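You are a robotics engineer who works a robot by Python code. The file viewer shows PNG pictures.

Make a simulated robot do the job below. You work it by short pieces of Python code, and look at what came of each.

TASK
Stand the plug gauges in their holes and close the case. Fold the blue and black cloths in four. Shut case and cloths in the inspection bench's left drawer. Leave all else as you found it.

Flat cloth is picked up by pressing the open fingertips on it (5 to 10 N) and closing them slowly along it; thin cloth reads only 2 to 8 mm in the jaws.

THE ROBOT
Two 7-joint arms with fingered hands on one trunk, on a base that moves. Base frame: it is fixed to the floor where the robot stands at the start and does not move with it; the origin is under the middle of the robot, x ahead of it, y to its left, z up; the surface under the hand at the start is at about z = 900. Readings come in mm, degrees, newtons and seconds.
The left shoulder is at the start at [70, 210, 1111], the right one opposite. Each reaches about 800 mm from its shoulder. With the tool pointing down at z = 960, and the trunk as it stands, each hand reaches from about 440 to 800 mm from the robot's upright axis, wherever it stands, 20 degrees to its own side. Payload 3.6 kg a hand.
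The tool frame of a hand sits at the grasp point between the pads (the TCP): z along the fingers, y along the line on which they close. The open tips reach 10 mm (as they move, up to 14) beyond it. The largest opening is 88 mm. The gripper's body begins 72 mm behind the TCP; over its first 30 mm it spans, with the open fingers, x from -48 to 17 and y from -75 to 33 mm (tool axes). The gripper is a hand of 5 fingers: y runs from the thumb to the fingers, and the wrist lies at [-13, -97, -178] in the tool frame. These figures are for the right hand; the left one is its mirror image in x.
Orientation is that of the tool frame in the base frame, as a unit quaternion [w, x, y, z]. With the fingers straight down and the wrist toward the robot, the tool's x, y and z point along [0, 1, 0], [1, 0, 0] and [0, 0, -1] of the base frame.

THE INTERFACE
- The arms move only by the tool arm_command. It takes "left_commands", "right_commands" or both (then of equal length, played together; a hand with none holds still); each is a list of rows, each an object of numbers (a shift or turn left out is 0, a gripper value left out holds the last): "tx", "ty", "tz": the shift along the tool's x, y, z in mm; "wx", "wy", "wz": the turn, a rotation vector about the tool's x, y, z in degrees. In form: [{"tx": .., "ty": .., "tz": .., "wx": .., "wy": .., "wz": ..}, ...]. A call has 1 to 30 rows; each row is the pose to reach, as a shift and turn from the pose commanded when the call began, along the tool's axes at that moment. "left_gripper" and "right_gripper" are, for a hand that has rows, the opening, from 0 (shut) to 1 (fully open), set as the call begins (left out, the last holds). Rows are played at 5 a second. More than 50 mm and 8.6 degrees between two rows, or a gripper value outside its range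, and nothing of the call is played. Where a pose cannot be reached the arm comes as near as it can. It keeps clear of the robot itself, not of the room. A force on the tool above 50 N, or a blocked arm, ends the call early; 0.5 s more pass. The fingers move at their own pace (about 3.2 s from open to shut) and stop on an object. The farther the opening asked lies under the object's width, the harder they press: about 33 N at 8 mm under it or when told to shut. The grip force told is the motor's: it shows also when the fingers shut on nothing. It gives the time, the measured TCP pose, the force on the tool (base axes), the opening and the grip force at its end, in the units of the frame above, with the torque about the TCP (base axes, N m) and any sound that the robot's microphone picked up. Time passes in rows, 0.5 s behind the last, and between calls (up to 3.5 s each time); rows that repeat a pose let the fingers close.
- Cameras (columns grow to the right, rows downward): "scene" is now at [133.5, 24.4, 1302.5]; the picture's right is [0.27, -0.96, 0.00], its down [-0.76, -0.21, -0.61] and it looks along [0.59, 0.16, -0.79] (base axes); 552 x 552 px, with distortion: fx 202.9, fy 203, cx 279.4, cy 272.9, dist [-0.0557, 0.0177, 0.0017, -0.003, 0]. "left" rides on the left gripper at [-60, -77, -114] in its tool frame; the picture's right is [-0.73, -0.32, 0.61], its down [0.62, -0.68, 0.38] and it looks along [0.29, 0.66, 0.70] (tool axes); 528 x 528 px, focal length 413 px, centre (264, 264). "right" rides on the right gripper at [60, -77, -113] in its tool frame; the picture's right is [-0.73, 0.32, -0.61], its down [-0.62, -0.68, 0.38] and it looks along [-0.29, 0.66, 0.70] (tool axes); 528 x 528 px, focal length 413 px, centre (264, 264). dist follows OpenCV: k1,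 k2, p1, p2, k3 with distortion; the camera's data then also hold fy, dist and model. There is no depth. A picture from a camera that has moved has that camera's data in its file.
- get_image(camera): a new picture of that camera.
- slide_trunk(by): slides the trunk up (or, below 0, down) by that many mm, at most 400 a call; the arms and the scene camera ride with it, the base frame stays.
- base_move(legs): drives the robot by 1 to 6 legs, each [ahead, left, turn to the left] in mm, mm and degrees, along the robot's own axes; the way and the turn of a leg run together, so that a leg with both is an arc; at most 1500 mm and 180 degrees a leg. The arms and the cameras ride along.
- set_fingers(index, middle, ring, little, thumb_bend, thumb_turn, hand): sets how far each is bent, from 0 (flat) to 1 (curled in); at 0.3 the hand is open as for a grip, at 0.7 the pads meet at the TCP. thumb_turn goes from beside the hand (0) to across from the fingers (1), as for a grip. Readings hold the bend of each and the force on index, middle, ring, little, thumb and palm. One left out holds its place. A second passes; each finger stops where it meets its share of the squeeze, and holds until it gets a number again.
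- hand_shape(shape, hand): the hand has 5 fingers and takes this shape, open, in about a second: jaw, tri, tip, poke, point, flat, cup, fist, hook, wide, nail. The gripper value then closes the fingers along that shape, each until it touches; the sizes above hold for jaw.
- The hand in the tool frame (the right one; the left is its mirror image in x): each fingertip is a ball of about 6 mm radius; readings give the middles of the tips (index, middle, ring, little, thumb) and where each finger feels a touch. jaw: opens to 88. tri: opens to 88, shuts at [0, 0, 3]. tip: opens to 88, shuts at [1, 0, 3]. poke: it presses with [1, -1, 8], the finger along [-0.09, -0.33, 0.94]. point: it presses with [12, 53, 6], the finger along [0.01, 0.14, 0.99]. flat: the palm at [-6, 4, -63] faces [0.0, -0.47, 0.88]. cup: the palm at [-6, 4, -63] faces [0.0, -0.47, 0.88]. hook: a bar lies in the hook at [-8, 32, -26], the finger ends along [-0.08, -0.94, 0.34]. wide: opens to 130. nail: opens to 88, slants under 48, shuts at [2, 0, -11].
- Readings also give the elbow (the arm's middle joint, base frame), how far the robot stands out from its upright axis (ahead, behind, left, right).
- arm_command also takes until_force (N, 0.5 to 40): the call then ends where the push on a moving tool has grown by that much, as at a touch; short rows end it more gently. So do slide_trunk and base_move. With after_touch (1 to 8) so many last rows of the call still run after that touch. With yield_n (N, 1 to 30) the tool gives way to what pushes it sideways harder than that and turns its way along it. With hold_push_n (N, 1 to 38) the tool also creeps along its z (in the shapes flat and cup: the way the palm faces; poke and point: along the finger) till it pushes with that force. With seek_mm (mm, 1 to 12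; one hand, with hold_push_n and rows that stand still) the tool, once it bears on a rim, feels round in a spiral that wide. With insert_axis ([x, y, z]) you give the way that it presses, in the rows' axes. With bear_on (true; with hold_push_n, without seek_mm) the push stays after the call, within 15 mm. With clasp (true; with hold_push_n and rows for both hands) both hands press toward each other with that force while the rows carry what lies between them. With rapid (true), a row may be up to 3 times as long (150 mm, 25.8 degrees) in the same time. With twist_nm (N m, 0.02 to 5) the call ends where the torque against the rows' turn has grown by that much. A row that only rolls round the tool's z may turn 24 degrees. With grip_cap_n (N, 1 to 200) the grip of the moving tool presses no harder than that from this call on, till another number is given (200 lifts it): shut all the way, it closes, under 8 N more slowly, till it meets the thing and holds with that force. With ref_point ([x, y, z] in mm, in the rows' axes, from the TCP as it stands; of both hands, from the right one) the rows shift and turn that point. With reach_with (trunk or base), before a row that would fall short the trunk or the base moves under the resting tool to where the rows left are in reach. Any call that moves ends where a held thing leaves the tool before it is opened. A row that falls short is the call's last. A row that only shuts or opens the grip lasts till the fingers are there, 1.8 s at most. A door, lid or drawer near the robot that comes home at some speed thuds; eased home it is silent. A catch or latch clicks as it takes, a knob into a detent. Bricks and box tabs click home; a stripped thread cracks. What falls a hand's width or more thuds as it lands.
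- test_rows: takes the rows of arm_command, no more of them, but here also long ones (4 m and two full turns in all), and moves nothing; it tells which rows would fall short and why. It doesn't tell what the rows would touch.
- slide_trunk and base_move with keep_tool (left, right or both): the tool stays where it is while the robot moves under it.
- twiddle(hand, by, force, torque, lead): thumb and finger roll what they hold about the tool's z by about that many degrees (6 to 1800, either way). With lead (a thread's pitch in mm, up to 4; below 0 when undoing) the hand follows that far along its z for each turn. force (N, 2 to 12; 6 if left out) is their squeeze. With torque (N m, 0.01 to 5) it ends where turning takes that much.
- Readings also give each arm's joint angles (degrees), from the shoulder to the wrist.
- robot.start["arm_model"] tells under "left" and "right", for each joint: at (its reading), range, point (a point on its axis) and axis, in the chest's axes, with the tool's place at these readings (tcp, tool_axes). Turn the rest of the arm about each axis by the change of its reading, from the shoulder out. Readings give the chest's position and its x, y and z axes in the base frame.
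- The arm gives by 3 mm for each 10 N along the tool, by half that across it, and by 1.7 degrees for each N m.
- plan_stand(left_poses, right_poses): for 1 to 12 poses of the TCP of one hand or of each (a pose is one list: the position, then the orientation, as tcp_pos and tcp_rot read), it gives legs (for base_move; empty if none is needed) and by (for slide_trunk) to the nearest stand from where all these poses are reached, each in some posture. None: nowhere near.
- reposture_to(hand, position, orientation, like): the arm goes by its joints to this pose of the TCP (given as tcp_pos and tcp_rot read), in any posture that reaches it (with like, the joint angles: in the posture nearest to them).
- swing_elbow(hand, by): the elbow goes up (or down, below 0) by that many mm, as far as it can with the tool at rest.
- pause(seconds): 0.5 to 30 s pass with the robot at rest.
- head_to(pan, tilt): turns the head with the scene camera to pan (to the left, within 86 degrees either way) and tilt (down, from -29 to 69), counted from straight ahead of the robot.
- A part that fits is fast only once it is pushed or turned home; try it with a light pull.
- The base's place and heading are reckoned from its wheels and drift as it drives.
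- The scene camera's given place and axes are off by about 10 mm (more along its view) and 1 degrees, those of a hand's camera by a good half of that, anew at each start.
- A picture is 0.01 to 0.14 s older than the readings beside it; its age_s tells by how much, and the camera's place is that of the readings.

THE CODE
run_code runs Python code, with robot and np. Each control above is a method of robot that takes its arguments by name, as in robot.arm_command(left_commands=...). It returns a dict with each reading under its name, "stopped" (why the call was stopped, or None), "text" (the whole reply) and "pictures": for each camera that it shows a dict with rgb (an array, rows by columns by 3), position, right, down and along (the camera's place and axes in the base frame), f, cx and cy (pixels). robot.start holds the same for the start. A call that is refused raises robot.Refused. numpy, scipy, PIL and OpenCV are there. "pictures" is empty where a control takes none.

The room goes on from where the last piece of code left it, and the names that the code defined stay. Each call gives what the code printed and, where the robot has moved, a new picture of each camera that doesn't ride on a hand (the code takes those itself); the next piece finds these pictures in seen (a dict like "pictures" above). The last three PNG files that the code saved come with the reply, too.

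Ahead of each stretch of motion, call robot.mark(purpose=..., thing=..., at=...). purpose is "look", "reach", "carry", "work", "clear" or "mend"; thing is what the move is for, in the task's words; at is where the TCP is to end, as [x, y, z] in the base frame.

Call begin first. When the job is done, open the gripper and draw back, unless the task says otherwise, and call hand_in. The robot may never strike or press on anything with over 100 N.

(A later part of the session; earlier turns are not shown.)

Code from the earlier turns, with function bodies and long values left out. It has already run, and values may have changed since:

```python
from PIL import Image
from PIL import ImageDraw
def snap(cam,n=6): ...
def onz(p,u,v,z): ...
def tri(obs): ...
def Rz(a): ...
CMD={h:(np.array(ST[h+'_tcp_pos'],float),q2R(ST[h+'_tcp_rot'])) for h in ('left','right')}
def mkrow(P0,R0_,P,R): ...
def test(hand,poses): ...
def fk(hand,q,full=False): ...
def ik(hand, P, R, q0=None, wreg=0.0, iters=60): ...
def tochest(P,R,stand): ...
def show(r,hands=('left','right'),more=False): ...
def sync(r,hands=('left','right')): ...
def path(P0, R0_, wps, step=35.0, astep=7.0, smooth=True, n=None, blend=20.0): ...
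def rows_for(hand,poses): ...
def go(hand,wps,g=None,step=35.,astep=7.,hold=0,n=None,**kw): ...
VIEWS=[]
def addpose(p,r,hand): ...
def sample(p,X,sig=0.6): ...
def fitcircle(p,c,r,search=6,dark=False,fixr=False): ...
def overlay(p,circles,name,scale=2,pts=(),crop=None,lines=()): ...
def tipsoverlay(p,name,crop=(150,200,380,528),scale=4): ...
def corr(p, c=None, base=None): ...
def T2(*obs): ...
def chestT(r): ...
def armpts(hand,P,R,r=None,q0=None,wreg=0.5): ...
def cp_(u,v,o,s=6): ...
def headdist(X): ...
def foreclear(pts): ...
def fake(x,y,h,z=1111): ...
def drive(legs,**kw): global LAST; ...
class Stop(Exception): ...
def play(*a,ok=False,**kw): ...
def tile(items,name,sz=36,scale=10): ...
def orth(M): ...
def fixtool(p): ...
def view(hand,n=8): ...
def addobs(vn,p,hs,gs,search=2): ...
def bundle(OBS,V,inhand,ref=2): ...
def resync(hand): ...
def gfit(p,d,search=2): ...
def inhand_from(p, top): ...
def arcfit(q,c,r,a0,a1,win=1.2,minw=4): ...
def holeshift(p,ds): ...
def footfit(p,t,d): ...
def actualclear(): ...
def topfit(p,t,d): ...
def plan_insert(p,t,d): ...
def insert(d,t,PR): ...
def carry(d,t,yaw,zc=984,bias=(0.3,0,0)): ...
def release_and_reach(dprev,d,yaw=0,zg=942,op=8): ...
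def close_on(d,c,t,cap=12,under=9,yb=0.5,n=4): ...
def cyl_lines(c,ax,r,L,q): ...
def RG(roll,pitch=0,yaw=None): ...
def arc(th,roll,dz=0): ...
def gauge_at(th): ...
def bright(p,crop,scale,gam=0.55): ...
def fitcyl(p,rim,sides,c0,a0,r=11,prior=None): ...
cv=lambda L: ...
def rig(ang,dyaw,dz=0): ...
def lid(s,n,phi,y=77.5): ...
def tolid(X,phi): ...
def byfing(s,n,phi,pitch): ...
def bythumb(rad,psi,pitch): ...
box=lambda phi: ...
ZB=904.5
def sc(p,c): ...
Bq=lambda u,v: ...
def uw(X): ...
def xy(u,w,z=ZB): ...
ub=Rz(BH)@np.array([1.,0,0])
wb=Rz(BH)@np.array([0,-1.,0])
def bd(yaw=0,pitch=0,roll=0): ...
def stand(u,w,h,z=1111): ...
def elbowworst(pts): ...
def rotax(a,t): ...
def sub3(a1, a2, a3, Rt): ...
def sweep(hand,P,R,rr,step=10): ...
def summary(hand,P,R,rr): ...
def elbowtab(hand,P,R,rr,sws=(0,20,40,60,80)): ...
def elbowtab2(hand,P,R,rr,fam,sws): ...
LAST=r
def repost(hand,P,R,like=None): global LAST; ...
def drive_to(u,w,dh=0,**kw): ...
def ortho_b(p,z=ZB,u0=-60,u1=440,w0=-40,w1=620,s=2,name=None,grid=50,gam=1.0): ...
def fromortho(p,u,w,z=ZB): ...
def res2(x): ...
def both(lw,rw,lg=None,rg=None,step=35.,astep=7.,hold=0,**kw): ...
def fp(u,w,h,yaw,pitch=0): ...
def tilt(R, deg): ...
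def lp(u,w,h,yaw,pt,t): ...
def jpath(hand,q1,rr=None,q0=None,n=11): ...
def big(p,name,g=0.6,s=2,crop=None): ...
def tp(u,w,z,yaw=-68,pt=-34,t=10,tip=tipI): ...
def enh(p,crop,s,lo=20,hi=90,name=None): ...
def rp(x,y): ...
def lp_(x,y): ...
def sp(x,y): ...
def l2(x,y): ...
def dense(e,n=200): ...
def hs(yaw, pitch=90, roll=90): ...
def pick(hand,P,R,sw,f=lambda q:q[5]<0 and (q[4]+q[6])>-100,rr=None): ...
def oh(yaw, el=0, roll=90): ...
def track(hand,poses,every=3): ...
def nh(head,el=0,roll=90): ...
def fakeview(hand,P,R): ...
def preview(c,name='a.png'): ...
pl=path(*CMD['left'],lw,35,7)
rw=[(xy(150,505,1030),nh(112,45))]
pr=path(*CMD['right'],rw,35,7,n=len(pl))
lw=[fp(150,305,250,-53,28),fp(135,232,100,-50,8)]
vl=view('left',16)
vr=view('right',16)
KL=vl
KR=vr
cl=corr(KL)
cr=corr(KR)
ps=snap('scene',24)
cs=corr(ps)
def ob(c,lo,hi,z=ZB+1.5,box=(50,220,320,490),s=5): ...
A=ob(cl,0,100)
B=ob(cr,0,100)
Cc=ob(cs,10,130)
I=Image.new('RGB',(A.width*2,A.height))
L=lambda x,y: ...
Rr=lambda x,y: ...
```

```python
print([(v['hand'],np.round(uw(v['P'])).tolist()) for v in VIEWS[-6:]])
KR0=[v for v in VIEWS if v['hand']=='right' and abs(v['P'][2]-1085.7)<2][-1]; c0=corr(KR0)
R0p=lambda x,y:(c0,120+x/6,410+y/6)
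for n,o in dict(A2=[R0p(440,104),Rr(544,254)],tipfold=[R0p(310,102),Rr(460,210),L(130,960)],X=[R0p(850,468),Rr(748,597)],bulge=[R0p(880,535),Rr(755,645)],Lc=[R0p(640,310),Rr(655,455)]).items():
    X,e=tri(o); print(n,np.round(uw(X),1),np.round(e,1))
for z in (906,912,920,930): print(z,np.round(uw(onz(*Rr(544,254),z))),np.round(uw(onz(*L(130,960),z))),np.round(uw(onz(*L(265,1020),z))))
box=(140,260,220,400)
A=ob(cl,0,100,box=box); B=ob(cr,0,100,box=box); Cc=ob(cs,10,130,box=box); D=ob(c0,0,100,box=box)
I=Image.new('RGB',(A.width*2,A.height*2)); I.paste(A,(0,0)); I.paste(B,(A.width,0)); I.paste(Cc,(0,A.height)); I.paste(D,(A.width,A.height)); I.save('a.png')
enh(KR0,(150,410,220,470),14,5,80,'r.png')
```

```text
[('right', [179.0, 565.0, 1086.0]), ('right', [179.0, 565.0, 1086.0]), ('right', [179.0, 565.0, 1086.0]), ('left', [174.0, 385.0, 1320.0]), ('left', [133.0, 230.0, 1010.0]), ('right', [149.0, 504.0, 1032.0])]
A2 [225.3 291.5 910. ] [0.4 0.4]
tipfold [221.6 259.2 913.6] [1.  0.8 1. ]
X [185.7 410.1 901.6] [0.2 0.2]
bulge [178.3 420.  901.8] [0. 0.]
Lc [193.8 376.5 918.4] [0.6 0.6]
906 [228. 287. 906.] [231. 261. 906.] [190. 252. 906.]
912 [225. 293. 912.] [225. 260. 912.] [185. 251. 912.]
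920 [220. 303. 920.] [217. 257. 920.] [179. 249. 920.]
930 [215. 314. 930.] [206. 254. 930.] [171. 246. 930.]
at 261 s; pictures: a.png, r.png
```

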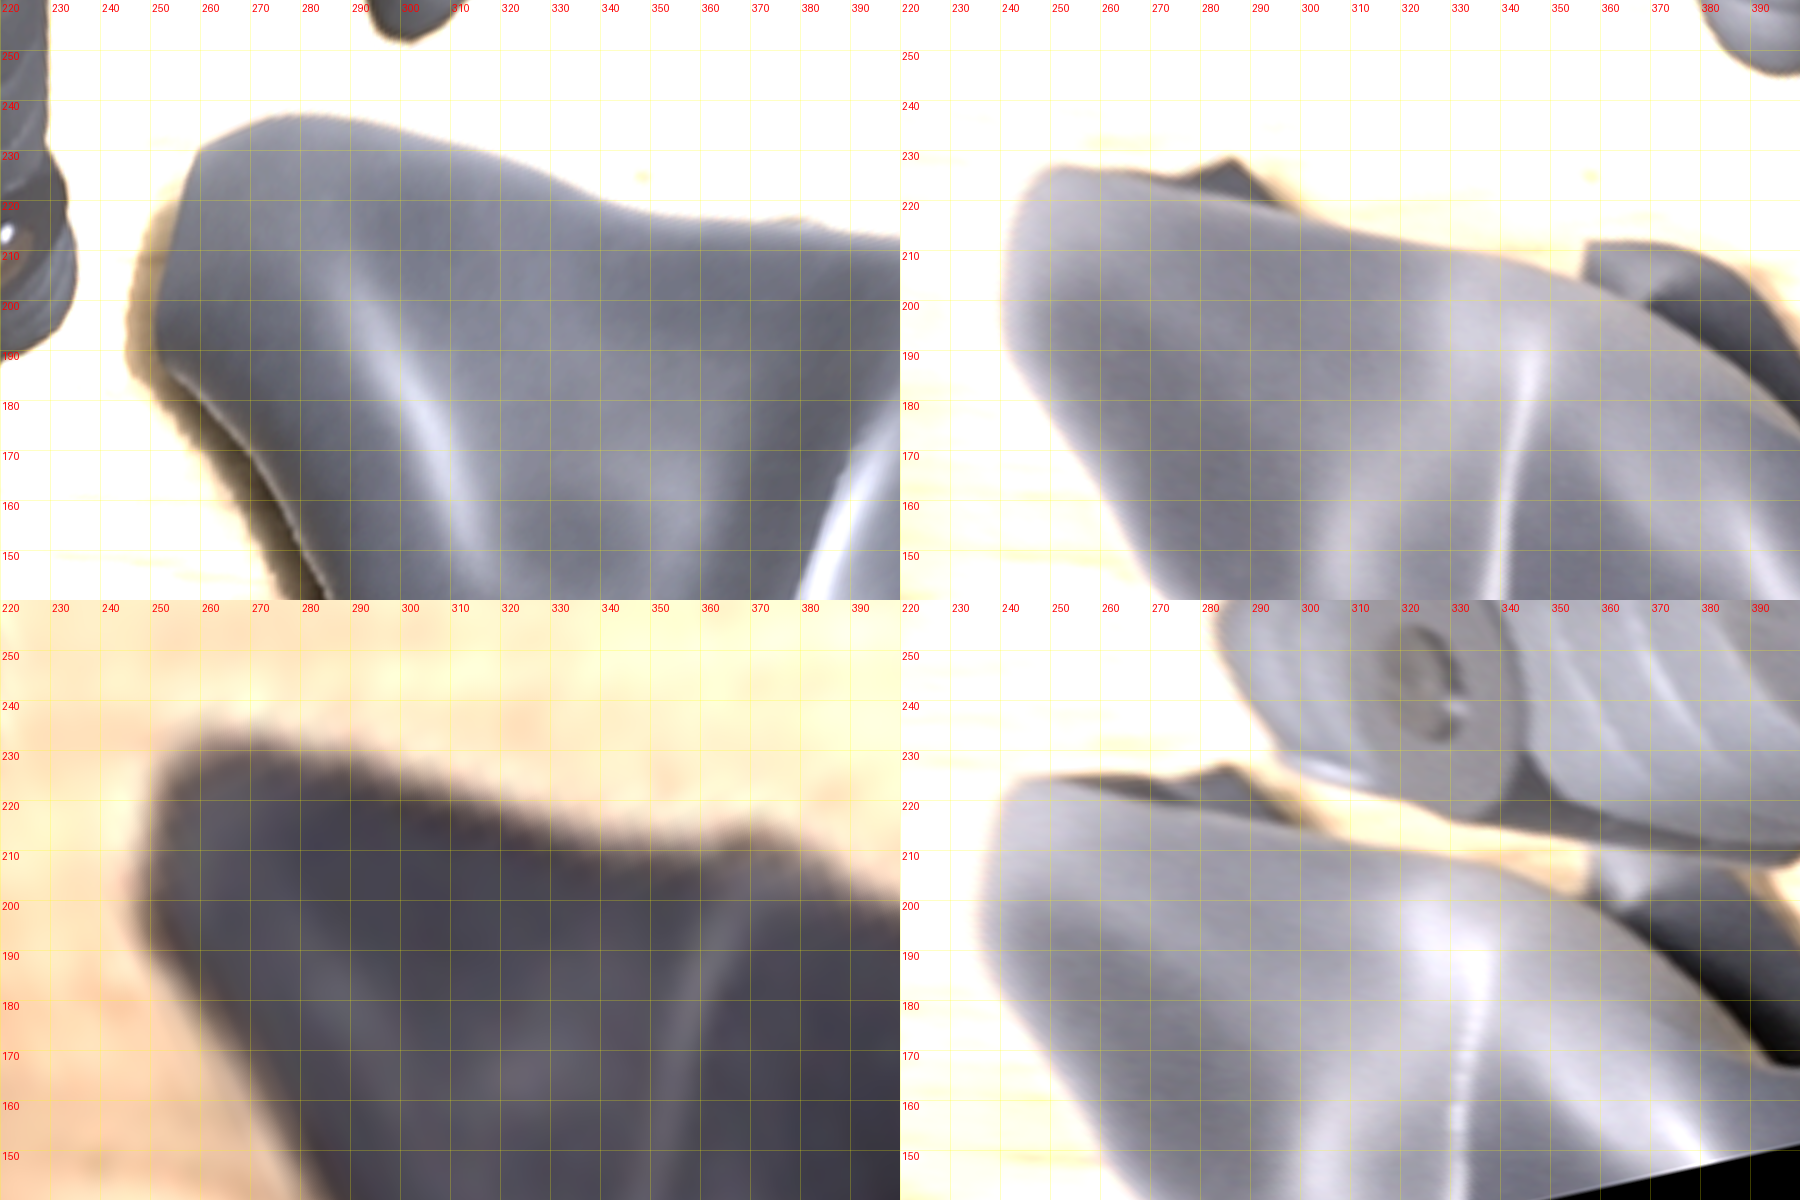

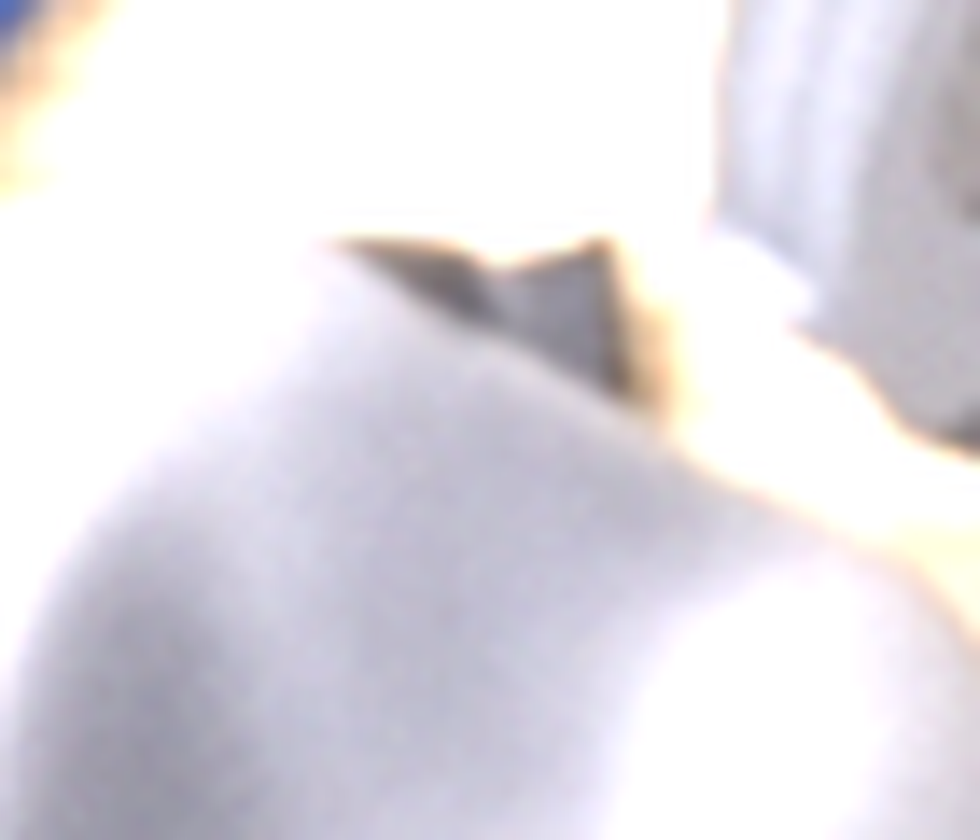

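```python
def track(hand,poses,every=3,rr=None,q=None):
    q=np.array(LAST[hand+'_joint angles'] if q is None else q,float)
    for i,(P,R) in enumerate(poses):
        q,e,mg,pts=armpts(hand,P,R,rr,q)
        if i%every==0 or i==len(poses)-1: print(i,np.round(uw(P)),np.round(q).astype(int).tolist(),'err',np.round(e,1),'m',round(mg),'elb',np.round(uw(pts[3])))
    return q
bx,by,bh=LAST['robot x, y, heading']; print(bx,by,bh,LAST['chest position'])
cp=np.array(LAST['chest position']); dv=Rz(bh)@np.array([50,0,0]); rr=dict(LAST); rr['chest position']=list(cp+dv)
Lw=[fp(208,272,0,-10,0),fp(190,275,130,-10,15),fp(175,275,275,-10,35),fp(50,275,140,-10,30),fp(160,275,15,-10,10)]
Rw=[fp(171,434,0,66,0),(xy(180,480,1043),bd(30,0,15)),(xy(175,500,1188),nh(90,55)),(xy(50,500,1053),nh(90,60)),(xy(160,500,928),nh(90,75))]
print('L'); track('left',path(CMD['left'][0]+dv,CMD['left'][1],Lw,35,7),3,rr)
print('R'); track('right',path(CMD['right'][0]+dv,CMD['right'][1],Rw,35,7),3,rr)
print(np.round(bd(0,0,15),2).T,np.round(nh(90,75),2).T)
```

```text
46.7 405.9 -0.5 [56.7, 407.4, 1356.2]
L
0 [ 186.  227. 1004.] [57, 30, -60, 54, 95, -51, -53] err 0.0 m 30 elb [-174.  121. 1218.]
3 [198. 252. 953.] [56, 26, -69, 56, 74, -38, -17] err 0.0 m 43 elb [-168.  141. 1204.]
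6 [205. 273. 936.] [55, 22, -72, 58, 47, -38, 20] err 0.0 m 43 elb [-164.  158. 1194.]
9 [ 191.  275. 1039.] [54, 35, -66, 86, 34, -43, 36] err 0.0 m 38 elb [-201.  100. 1209.]
12 [ 180.  275. 1142.] [53, 43, -59, 103, 24, -43, 44] err 0.0 m 38 elb [-227.   71. 1221.]
15 [ 136.  275. 1146.] [44, 49, -55, 115, 14, -43, 52] err 0.0 m 29 elb [-268.   53. 1210.]
18 [  65.  275. 1069.] [27, 54, -54, 122, 0, -40, 60] err 0.0 m 22 elb [-329.   46. 1188.]
21 [104. 275. 992.] [35, 45, -62, 103, 10, -38, 51] err 0.0 m 41 elb [-282.   73. 1173.]
24 [160. 275. 928.] [46, 32, -71, 77, 28, -34, 38] err 0.0 m 47 elb [-213.  119. 1174.]
R
0 [ 197.  491. 1023.] [91, 32, -136, 75, -138, -15, -71] err 0.0 m 11 elb [  -2.  794. 1339.]
3 [188. 471. 984.] [91, 22, -142, 70, -140, -16, -82] err 0.0 m 5 elb [   7.  747. 1335.]
6 [179. 451. 945.] [89, 13, -147, 65, -145, -13, -90] err 0.0 m 0 elb [   8.  700. 1324.]
9 [172. 438. 926.] [88, 9, -147, 64, -163, -7, -82] err 1.6 m 0 elb [   6.  678. 1318.]
12 [177. 463. 995.] [97, 19, -141, 81, -109, 6, -122] err 0.0 m 6 elb [   9.  733. 1369.]
15 [ 179.  484. 1068.] [84, 40, -104, 94, -119, 35, -117] err 0.0 m 43 elb [ -17.  831. 1322.]
18 [ 176.  495. 1152.] [83, 48, -91, 106, -127, 46, -94] err 0.0 m 35 elb [ -36.  869. 1326.]
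21 [ 135.  500. 1145.] [78, 52, -89, 118, -139, 53, -76] err 0.0 m 25 elb [ -50.  887. 1311.]
24 [  65.  500. 1069.] [62, 52, -88, 127, -158, 61, -68] err 0.0 m 6 elb [ -69.  889. 1255.]
27 [104. 500. 991.] [58, 44, -90, 110, -161, 57, -74] err 0.0 m 3 elb [ -58.  855. 1227.]
30 [160. 500. 928.] [63, 33, -101, 88, -157, 49, -76] err 0.0 m 7 elb [ -33.  801. 1228.]
[[ 0.2  0.9  0.3]
 [ 1.  -0.2  0. ]
 [ 0.1  0.2 -1. ]] [[ 0.2  0.9  0.3]
 [ 1.  -0.2  0. ]
 [ 0.1  0.2 -1. ]]
at 261 s; pictures: none, as the robot has not moved
```

```python
print(LAST['right_joint angles'])
for yaw,roll in ((66,0),(55,0),(66,10)):
    print(yaw,roll)
    for sw,q,mg,e in sweep('right',xy(171,434,913),bd(yaw,0,roll),rr,10):
        if 50<=sw<=130: print('   ',sw,np.round(q).astype(int).tolist(),round(mg),np.round(uw(e)))
print(test('right',[fp(160,470,70,66,0),fp(150,440,10,66,0)]))
```

```text
[88.8, 35.8, -129.8, 77.4, -149.8, -12.8, -60.8]
66 0
    50 [44, 15, -54, 60, -122, 49, 153] 19 [ -70.  719. 1149.]
    50 [44, 15, -54, 60, 58, -49, -27] 32 [ -70.  719. 1149.]
    60 [48, 17, -64, 60, -115, 44, 156] 16 [ -57.  728. 1165.]
    60 [48, 17, -64, 60, 65, -44, -24] 37 [ -57.  728. 1165.]
    70 [53, 19, -75, 60, -109, 39, 159] 13 [ -45.  732. 1182.]
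    70 [53, 19, -75, 60, 71, -39, -21] 42 [ -45.  732. 1182.]
    80 [58, 20, -85, 60, -102, 34, 161] 11 [ -34.  734. 1200.]
    80 [58, 20, -85, 60, 78, -34, -19] 43 [ -34.  734. 1200.]
    90 [63, 20, -96, 60, -95, 29, 163] 9 [ -23.  732. 1219.]
    90 [63, 20, -96, 60, 85, -29, -17] 43 [ -23.  732. 1219.]
    100 [68, 19, -106, 60, -86, 24, 163] 9 [ -14.  726. 1238.]
    100 [68, 19, -106, 60, 94, -24, -17] 41 [ -14.  726. 1238.]
    110 [73, 17, -116, 60, -76, 19, 161] 11 [  -7.  717. 1256.]
    110 [73, 17, -116, 60, 104, -19, -19] 31 [  -7.  717. 1256.]
    120 [78, 15, -126, 60, -61, 14, 154] 18 [  -1.  705. 1274.]
    120 [78, 15, -126, 60, 119, -14, -26] 21 [  -1.  705. 1274.]
    130 [81, 12, -136, 60, -36, 10, 138] 11 [   2.  690. 1289.]
    130 [81, 12, -136, 60, 144, -10, -42] 11 [   2.  690. 1289.]
55 0
    50 [42, 16, -55, 65, 47, -47, -8] 34 [ -77.  726. 1143.]
    60 [47, 19, -65, 65, 51, -43, -3] 38 [ -62.  734. 1160.]
    70 [52, 20, -75, 65, 56, -39, 2] 42 [ -48.  739. 1178.]
    80 [58, 21, -86, 65, 60, -34, 7] 44 [ -35.  740. 1198.]
    90 [63, 21, -97, 65, -116, 29, -168] 4 [ -24.  737. 1219.]
    90 [63, 21, -97, 65, 64, -29, 12] 44 [ -24.  737. 1219.]
    100 [69, 20, -107, 65, -112, 24, -163] 9 [ -14.  731. 1240.]
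    100 [69, 20, -107, 65, 68, -24, 17] 40 [ -14.  731. 1240.]
    110 [74, 18, -117, 65, -108, 19, -158] 14 [  -6.  720. 1260.]
    110 [74, 18, -117, 65, 72, -19, 22] 30 [  -6.  720. 1260.]
    120 [79, 15, -127, 65, -105, 13, -152] 20 [  -0.  707. 1278.]
    120 [79, 15, -127, 65, 75, -13, 28] 20 [  -0.  707. 1278.]
    130 [83, 12, -136, 65, -104, 8, -145] 11 [   3.  690. 1295.]
    130 [83, 12, -136, 65, 76, -8, 36] 11 [   3.  690. 1295.]
66 10
    50 [47, 12, -53, 49, -107, 52, 144] 28 [ -59.  704. 1161.]
    50 [47, 12, -53, 49, 73, -52, -36] 29 [ -59.  704. 1161.]
    60 [51, 15, -63, 49, -99, 48, 145] 27 [ -50.  711. 1174.]
    60 [51, 15, -63, 49, 81, -48, -35] 33 [ -50.  711. 1174.]
    70 [55, 16, -73, 49, -90, 44, 145] 27 [ -40.  715. 1187.]
    70 [55, 16, -73, 49, 90, -44, -35] 37 [ -40.  715. 1187.]
    80 [59, 17, -84, 49, -80, 39, 145] 27 [ -32.  717. 1202.]
    80 [59, 17, -84, 49, 100, -39, -35] 40 [ -32.  717. 1202.]
    90 [63, 17, -94, 49, -70, 35, 143] 29 [ -23.  715. 1217.]
    90 [63, 17, -94, 49, 110, -35, -37] 40 [ -23.  715. 1217.]
    100 [67, 16, -104, 49, -58, 31, 140] 32 [ -16.  711. 1232.]
    100 [67, 16, -104, 49, 122, -31, -40] 39 [ -16.  711. 1232.]
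    110 [71, 15, -115, 49, -44, 28, 134] 32 [ -10.  704. 1247.]
    110 [71, 15, -115, 49, 136, -28, -46] 28 [ -10.  704. 1247.]
    120 [75, 13, -125, 49, -28, 26, 127] 22 [  -6.  695. 1260.]
    120 [75, 13, -125, 49, 152, -26, -53] 12 [  -6.  695. 1260.]
    130 [78, 10, -134, 49, -10, 24, 117] 13 [  -3.  683. 1273.]
right hand would fall short: row 1, 2 (row 1: joint 3, 5 at its end (1 is at the shoulder); short by 7.0 mm and 8.0 degrees; another posture of the arm reaches the last pose; with reach_with the robot looks for a place from which the rows are in reach)
right fingertips at the last pose, as now bent (base frame): [[679.0, 390.0, 920.0], [691.0, 382.0, 921.0], [681.0, 346.0, 971.0], [688.0, 340.0, 976.0], [651.0, 340.0, 922.0]]
at 261 s; pictures: scene
```

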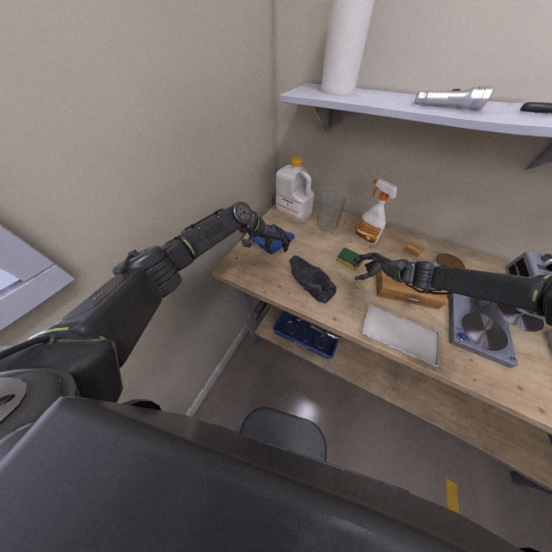

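```python
def jpath2(hand,q1,rr=None,q0=None,n=11):
    rr=rr or LAST; cp,cR=chestT(rr); q0=np.array(q0 if q0 is not None else LAST[hand+'_joint angles']); sx=1 if hand=='right' else -1
    for s in np.linspace(0,1,n):
        q=q0+s*(np.array(q1)-q0); P,R,pts,_=fk(hand,q,True); P=cR@P+cp; R=cR@R
        print(round(s,2),'tcp',np.round(uw(P)),'cam',np.round(uw(P+R@np.array([60*sx,-77,-113]))),'elbow',np.round(uw(cR@pts[3]+cp)))
for h,w_ in ((90,450),(120,470)):
    Pt,Rt=fp(165,w_,h,66,0)
    x=pick('right',Pt,Rt,70,rr=rr); print(np.round(x[1]),x[2]); jpath2('right',x[1],rr)
```

```text
[ 58.  28. -71.  79.  67. -50.  -9.] 30.923417241061088
0.0 tcp [ 197.  496. 1033.] cam [ 140.  560. 1155.] elbow [  -9.  814. 1331.]
0.1 tcp [ 202.  451. 1079.] cam [ 165.  545. 1189.] elbow [  -9.  809. 1319.]
0.2 tcp [ 222.  428. 1127.] cam [ 195.  549. 1208.] elbow [  -9.  804. 1307.]
0.3 tcp [ 254.  427. 1163.] cam [ 221.  565. 1208.] elbow [ -10.  800. 1295.]
0.4 tcp [ 289.  445. 1179.] cam [ 236.  584. 1187.] elbow [ -12.  796. 1283.]
0.5 tcp [ 317.  472. 1168.] cam [ 235.  596. 1153.] elbow [ -14.  792. 1270.]
0.6 tcp [ 329.  498. 1134.] cam [ 217.  595. 1115.] elbow [ -17.  788. 1258.]
0.7 tcp [ 317.  512. 1085.] cam [ 184.  579. 1085.] elbow [ -20.  785. 1246.]
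0.8 tcp [ 282.  508. 1037.] cam [ 144.  553. 1073.] elbow [ -25.  783. 1235.]
0.9 tcp [ 228.  485. 1006.] cam [ 107.  522. 1084.] elbow [ -29.  780. 1223.]
1.0 tcp [ 165.  450. 1003.] cam [  79.  496. 1116.] elbow [ -35.  778. 1211.]
[ 59.  32. -69.  85.  69. -54.  -9.] 27.30729304060972
0.0 tcp [ 197.  496. 1033.] cam [ 140.  560. 1155.] elbow [  -9.  814. 1331.]
0.1 tcp [ 201.  451. 1083.] cam [ 164.  547. 1191.] elbow [ -10.  811. 1320.]
0.2 tcp [ 221.  429. 1135.] cam [ 193.  553. 1213.] elbow [ -10.  809. 1308.]
0.3 tcp [ 254.  432. 1176.] cam [ 219.  572. 1215.] elbow [ -12.  806. 1297.]
0.4 tcp [ 289.  453. 1195.] cam [ 234.  592. 1196.] elbow [ -13.  804. 1286.]
0.5 tcp [ 318.  485. 1186.] cam [ 233.  605. 1164.] elbow [ -16.  802. 1275.]
0.6 tcp [ 330.  514. 1153.] cam [ 214.  605. 1129.] elbow [ -19.  801. 1264.]
0.7 tcp [ 318.  529. 1106.] cam [ 182.  591. 1103.] elbow [ -22.  800. 1253.]
0.8 tcp [ 283.  526. 1060.] cam [ 144.  566. 1095.] elbow [ -26.  799. 1243.]
0.9 tcp [ 229.  504. 1032.] cam [ 107.  538. 1110.] elbow [ -31.  799. 1232.]
1.0 tcp [ 165.  470. 1033.] cam [  79.  516. 1146.] elbow [ -36.  800. 1222.]
at 261 s; pictures: none, as the robot has not moved
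```

```python
Pt,Rt=fp(165,452,90,66,0); Pt=Pt-dv
x=pick('right',Pt,Rt,60); print(np.round(x[1]),x[2]); jpath2('right',x[1],n=6)
robot.mark(purpose='mend',thing='black cloth',at=[float(v) for v in xy(171,434,913)])
r=repost('right',Pt,Rt,like=x[1])
CMD['right']=(Pt,Rt) if np.linalg.norm(np.array(r['right_tcp_pos'])-Pt)<4 else CMD['right']
r=drive([[50,0,0]])
vl=view('left',12); vr=view('right',12)
big(vl,'l.png',0.5,1.6); big(vr,'r.png',0.5,1.8)
B=ob(corr(vr),0,100,box=(110,230,360,490),s=7); B.save('a.png')
```

```text
[ 51.  26. -60.  79.  62. -56. -13.] 24.96554874790003
0.0 tcp [ 148.  506. 1033.] cam [  91.  570. 1155.] elbow [ -58.  825. 1331.]
0.2 tcp [ 168.  427. 1135.] cam [ 141.  553. 1211.] elbow [ -58.  812. 1302.]
0.4 tcp [ 236.  445. 1195.] cam [ 181.  584. 1193.] elbow [ -62.  801. 1272.]
0.6 tcp [ 280.  505. 1148.] cam [ 164.  595. 1120.] elbow [ -70.  793. 1243.]
0.8 tcp [ 234.  518. 1042.] cam [  94.  556. 1076.] elbow [ -82.  786. 1214.]
1.0 tcp [ 116.  462. 1003.] cam [  30.  508. 1116.] elbow [ -98.  782. 1186.]
t 264.6 stopped: None
  right P [ 630.4  350.1 1002.8] z [0.0, 0.0, -1.0] y [0.588, 0.809, 0.0] F [1.1, -0.5, 0.3] gap 43.8 grip 0.1 ff [0.0, 0.0, 0.0, 0.0, 0.0, 0.1]
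   q [50.7, 26.3, -59.9, 80.0, 61.9, -56.1, -13.1] elbow [350.0, 82.0, 1187.0] tips [[6.5, 28.0, 4.0], [-8.1, 28.2, 2.2], [-20.9, -6.3, -47.1], [-30.2, -7.1, -51.6], [0.5, -28.8, 2.4]] bend [0.5, 0.5, 0.95, 0.96, 0.5, 1.0] T [0.05, 0.17, 0.09]
t 266.6 stopped: None
  left P [ 746.7  571.3 1009.7] z [0.065, -0.122, -0.99] y [0.464, -0.875, 0.138] F [-0.5, 0.6, 0.5] gap 34.7 grip 0.1 ff [0.1, 0.0, 0.0, 0.0, 0.0, 0.1]
  right P [ 680.9  348.8 1002.9] z [0.002, -0.001, -1.0] y [0.588, 0.809, 0.001] F [0.6, -0.7, -0.3] gap 43.8 grip 0.1 ff [0.1, 0.0, 0.1, 0.0, 0.0, 0.1]
  base [100.3, 406.6, -0.5] [106.7, 407.4, 1356.7] [700.0, 270.0, 420.0, 400.0]
at 267 s; pictures: scene, l.png, r.png, a.png
```

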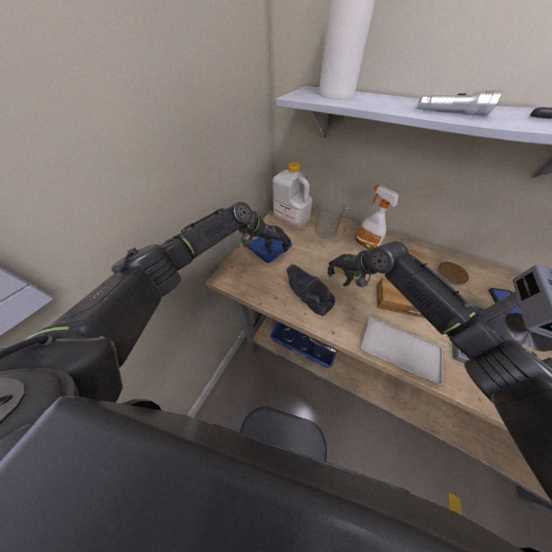

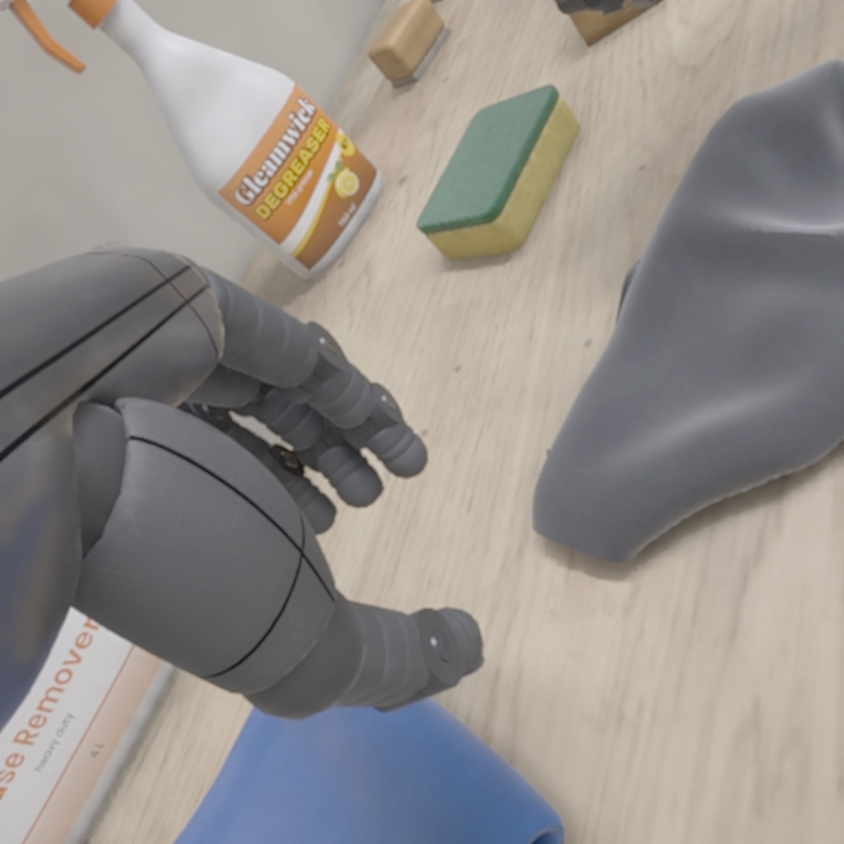

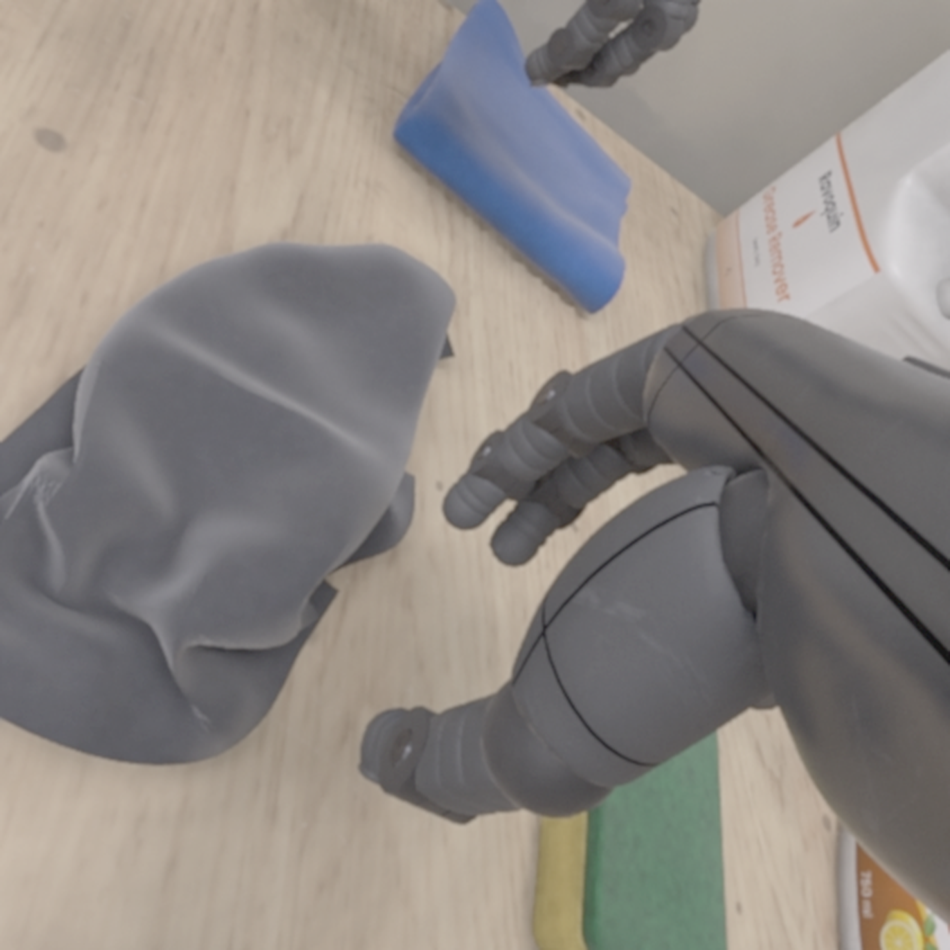

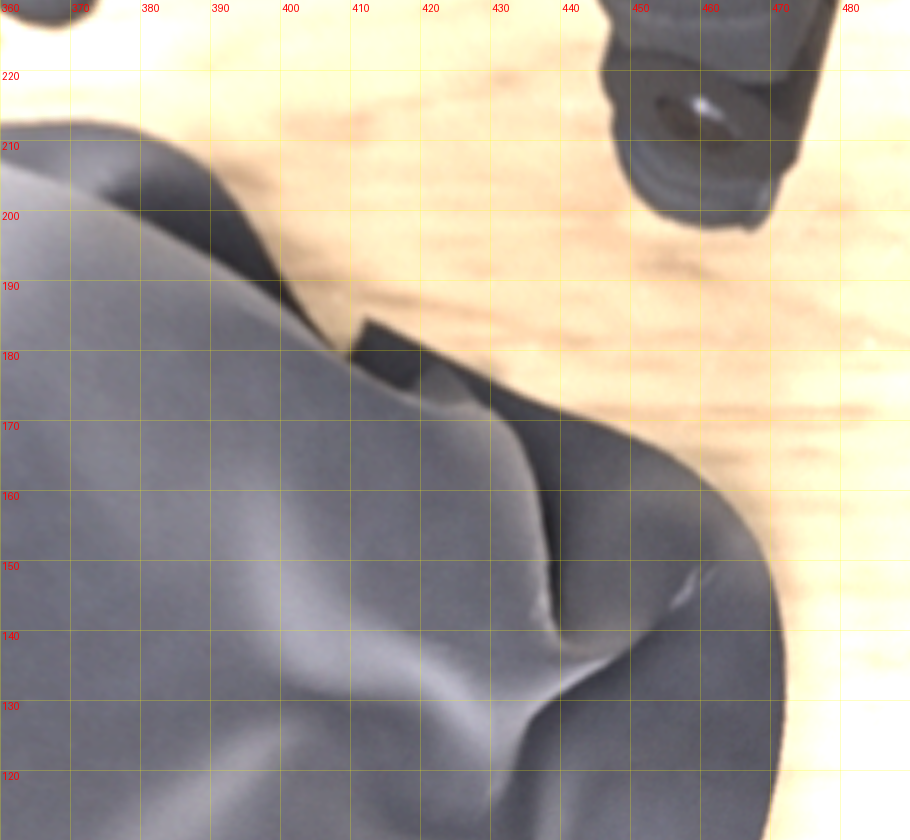

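```python
def rp_(u,w,h,yaw,t=0,pt=0): return xy(u,w,913+h),tilt(bd(yaw,pt),t)
LP=lambda h: fp(213,277,h,-10,0); RP=lambda h: rp_(170.5,435.5,h,54,-10)
print(test('left',[LP(35),LP(-2)])); print(test('right',[RP(35),RP(-2)]))
print(elbowtab('left',*LP(0),LAST,(20,40,60,80)))
print([(x[0],round(x[2])) for x in sweep('right',*RP(0),LAST,20) if x[1][5]<0])
r=both([LP(36)],[RP(34)],lg=20/88,rg=18/88,step=22,astep=7,grip_cap_n=10)
vl=view('left',12); vr=view('right',12)
def tipmap(v,box,s=7,lo=0,hi=100,z=ZB+1.5,drop=None):
    h=v['hand']; I=ob(corr(v),lo,hi,z,box,s); d=ImageDraw.Draw(I)
    for t in LAST[h+'_fingertips']:
        if t[2]<-20: continue
        X=uw(v['P']+v['R']@np.array(t)); x=(X[1]-box[2])*s; y=(box[1]-X[0])*s; d.ellipse([x-6*s,y-6*s,x+6*s,y+6*s],outline=(0,255,0))
    return I
A=tipmap(vl,(160,260,230,340)); B=tipmap(vr,(120,220,380,490))
I=Image.new('RGB',(A.width*2,A.height)); I.paste(A,(0,0)); I.paste(B,(A.width,0)); I.save('a.png')
big(vl,'l.png',0.5,1.6); big(vr,'r.png',0.5,1.6)
```

```text
every row is in reach
left fingertips at the last pose, as now bent (base frame): [[784.0, 495.0, 907.0], [790.0, 508.0, 908.0], [796.0, 521.0, 910.0], [802.0, 532.0, 921.0], [742.0, 518.0, 908.0]]
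every row is in reach
right fingertips at the last pose, as now bent (base frame): [[705.0, 388.0, 905.0], [715.0, 377.0, 904.0], [707.0, 343.0, 955.0], [713.0, 335.0, 959.0], [668.0, 345.0, 912.0]]
 sw20:m 27 w 245 sw40:m 33 w 217 sw60:m 38 w 196 sw80:m 40 w 184
[(np.int64(-30), 3), (np.int64(-10), 11), (np.int64(10), 15), (np.int64(30), 21), (np.int64(50), 28), (np.int64(70), 37), (np.int64(90), 40), (np.int64(110), 31), (np.int64(130), 12)]
t 269.1 stopped: None
  left P [764.6 509.2 949.1] z [0.001, -0.002, -1.0] y [0.924, -0.382, 0.002] F [0.1, 0.2, 0.2] gap 19.9 grip 0.1 ff [0.0, 0.0, 0.0, 0.0, 0.1, 0.0]
  right P [689.5 364.3 946.6] z [-0.173, 0.038, -0.984] y [0.738, 0.667, -0.104] F [-0.1, -0.2, -0.2] gap 17.6 grip 0.0 ff [0.1, 0.1, 0.0, 0.0, 0.1, 0.0]
  extra {"left joints allow a turn about the tool's z of": [30.0, -70.0], "right joints allow a turn about the tool's z of": [100.0, -40.0]}
  elbows [-152.   162.3 1209. ] [ -53.6  726.2 1174. ]
at 269 s; pictures: scene, a.png, l.png, r.png
```

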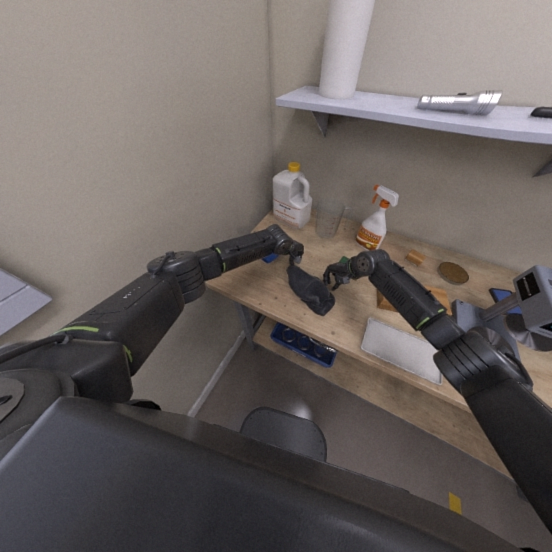

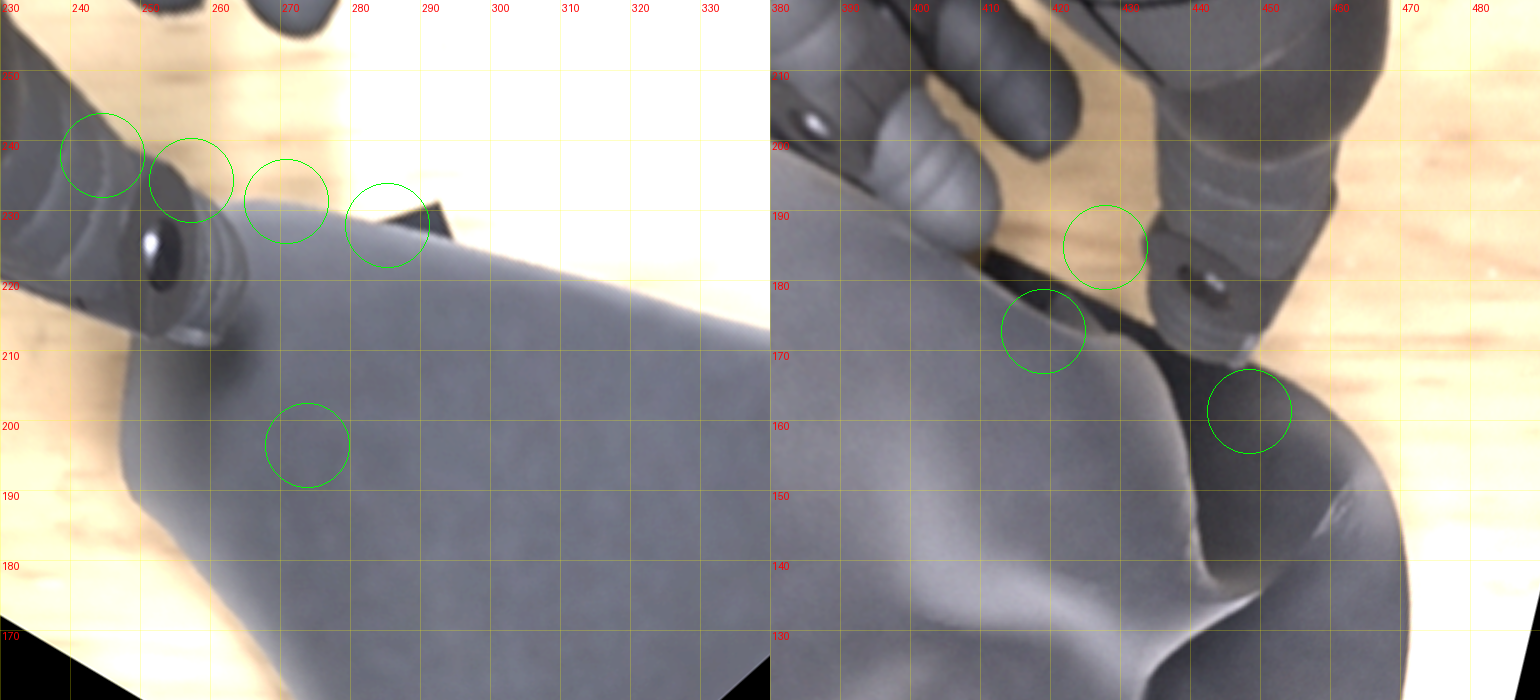

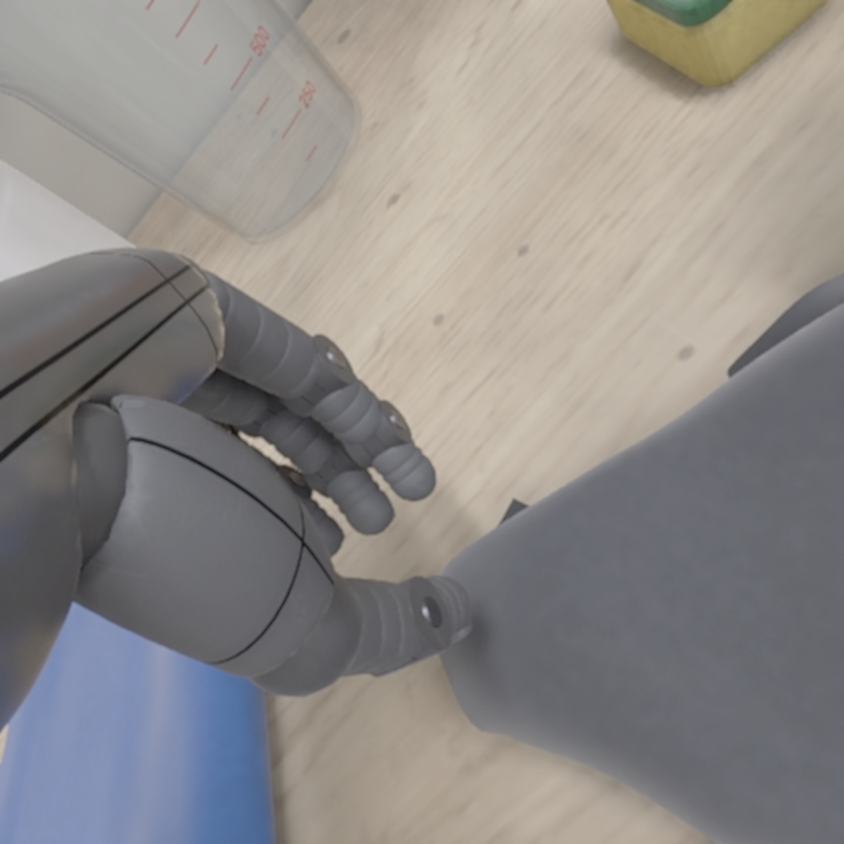

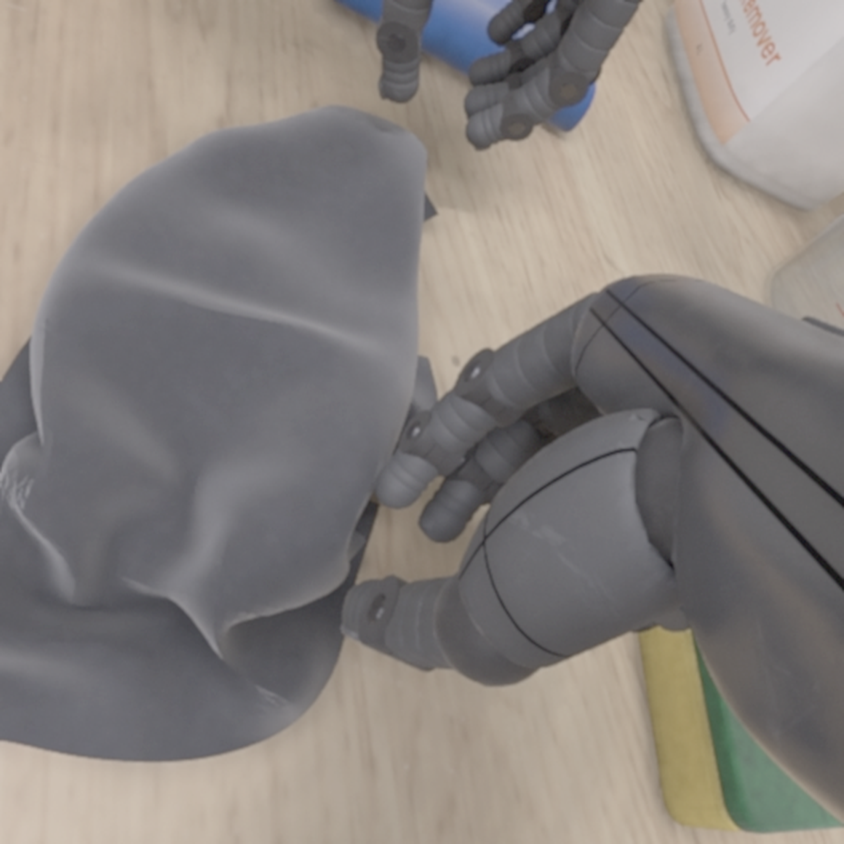

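```python
print(LAST['right_fingertips'],LAST['left_fingertips'])
T=np.array(LAST['right_fingertips'])
best=None
for pt in np.arange(-6,8,1.):
    for ro in np.arange(-10,10,1.):
        R=bd(54,pt,ro); z=(T@R.T)[:,2]
        c=abs(z[0]-z[4])+abs(z[1]-z[0]-0.8)
        if best is None or c<best[0]: best=(c,pt,ro,z)
print(best); Rr_=bd(54,best[1],best[2]); print(Rr_[:,2]@ub,Rr_[:,2]@wb)
mid=(T[0]+T[4])/2
def RP(h,out=0):
    X=xy(167.5+out*0.9,433.5+out*0.4,0)-Rr_@mid; X[2]=913+h; return X,Rr_
print(np.round([uw(RP(0)[0]+Rr_@t) for t in T[[0,1,4]]],1))
```

```text
[[7.1, 14.5, 2.7], [-8.0, 14.6, 3.2], [-21.0, -6.8, -46.3], [-30.8, -6.0, -50.7], [-0.8, -16.1, 2.5]] [[-5.4, 15.9, 3.1], [9.4, 16.7, 3.2], [23.2, 17.2, 1.2], [36.4, 18.4, -10.1], [0.2, -17.1, 2.6]]
(np.float64(0.19794735048440115), np.float64(2.0), np.float64(-5.0), array([-2.8, -2. , 47.7, 53. , -3. ]))
0.09098093343690285 0.022963367074713897
[[173.3 418.8 910.2]
 [185.5 427.6 911. ]
 [161.7 448.2 910. ]]
at 269 s; pictures: none, as the robot has not moved
```

```python
Rr_=bd(54,1,0)
r=both([LP(18),LP(8)],[RP(20,5),RP(5,4),RP(3,0)],step=10,astep=5)
vr=view('right',4); big(vr,'r0.png',0.5,1.6)
r=play(left=[CMD['left']]*5,right=[CMD['right']]*5,hold_push_n=7)
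r=play(left=[CMD['left']]*7,right=[CMD['right']]*7,lg=0,rg=0,hold_push_n=7,grip_cap_n=10,more=True)
vl=view('left',8); vr=view('right',8)
big(vl,'l.png',0.5,1.8); big(vr,'r.png',0.5,1.8)
```

```text
t 270.7 stopped: None
  left P [764.7 508.2 920.8] z [0.001, -0.002, -1.0] y [0.924, -0.382, 0.002] F [-0.5, 0.0, 0.5] gap 19.9 grip 0.0 ff [0.0, 0.0, 0.0, 0.1, 0.1, 0.0]
  right P [689.8 364.5 915.4] z [0.014, 0.011, -1.0] y [0.748, 0.664, 0.018] F [0.7, -1.1, 0.4] gap 17.6 grip 0.1 ff [0.0, 0.0, 0.0, 0.1, 0.0, 0.0]
  extra {"left joints allow a turn about the tool's z of": [0.0, -70.0], "right joints allow a turn about the tool's z of": [80.0, -50.0]}
  elbows [-150.4  179.3 1198. ] [ -71.5  738.3 1153. ]
t 272.3 stopped: None
  left P [764.1 508.7 910.5] z [0.001, -0.002, -1.0] y [0.924, -0.382, 0.002] F [-1.5, 0.0, 5.6] gap 20.0 grip 0.1 ff [0.0, 0.0, 0.1, 0.0, 0.0, 0.0]
  right P [689.8 365.4 911.7] z [0.017, 0.014, -1.0] y [0.747, 0.665, 0.022] F [0.9, -0.5, 6.1] gap 19.1 grip 0.1 ff [0.1, 0.1, 0.0, 0.0, 0.0, 0.0]
  extra {'left_mean force': [-0.4, -0.13, 1.27], 'right_mean force': [0.46, -0.58, 4.11], "left joints allow a turn about the tool's z of": [0.0, -60.0], "right joints allow a turn about the tool's z of": [80.0, -50.0]}
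t 275.2 stopped: None
  left P [764.6 508.2 911.1] z [0.002, -0.003, -1.0] y [0.924, -0.382, 0.003] F [-1.5, -0.1, 6.8] gap 0.0 grip 9.7 ff [0.0, 0.3, 0.0, 0.0, 0.0, 0.0]
   q [56.2, 16.1, -74.4, 46.0, 54.3, -34.7, 13.2] elbow [430.0, 673.0, 1195.0] tips [[-4.2, 4.2, 3.3], [9.5, 2.0, 4.2], [23.2, -2.7, -0.2], [35.0, 1.5, -10.5], [-0.1, -9.4, 2.8]] bend [0.68, 0.71, 0.72, 0.72, 0.7, 1.0] T [0.06, 0.08, 0.05]
  right P [689.5 365.7 910.2] z [0.016, 0.012, -1.0] y [0.747, 0.665, 0.021] F [0.1, -0.3, 6.4] gap 0.0 grip 10.1 ff [0.0, 0.0, 0.0, 0.0, 0.0, 0.1]
   q [44.1, 18.1, -61.7, 66.1, 48.1, -42.9, -2.5] elbow [389.0, 123.0, 1152.0] tips [[8.0, -3.1, 1.9], [-10.1, -3.1, 2.1], [-20.7, -5.1, -53.4], [-31.3, -5.6, -58.4], [0.0, 0.0, 1.9]] bend [0.72, 0.72, 1.0, 1.0, 0.7, 1.0] T [0.1, 0.11, 0.05]
  extra {'left_mean force': [-1.65, -0.36, 6.68], 'left_touch': [None, [7.0, 1.4, 11.5], None, None, None], 'right_mean force': [0.02, -0.23, 5.69], "left joints allow a turn about the tool's z of": [0.0, -60.0], "right joints allow a turn about the tool's z of": [80.0, -50.0]}
at 275 s; pictures: scene, r0.png, l.png, r.png
```

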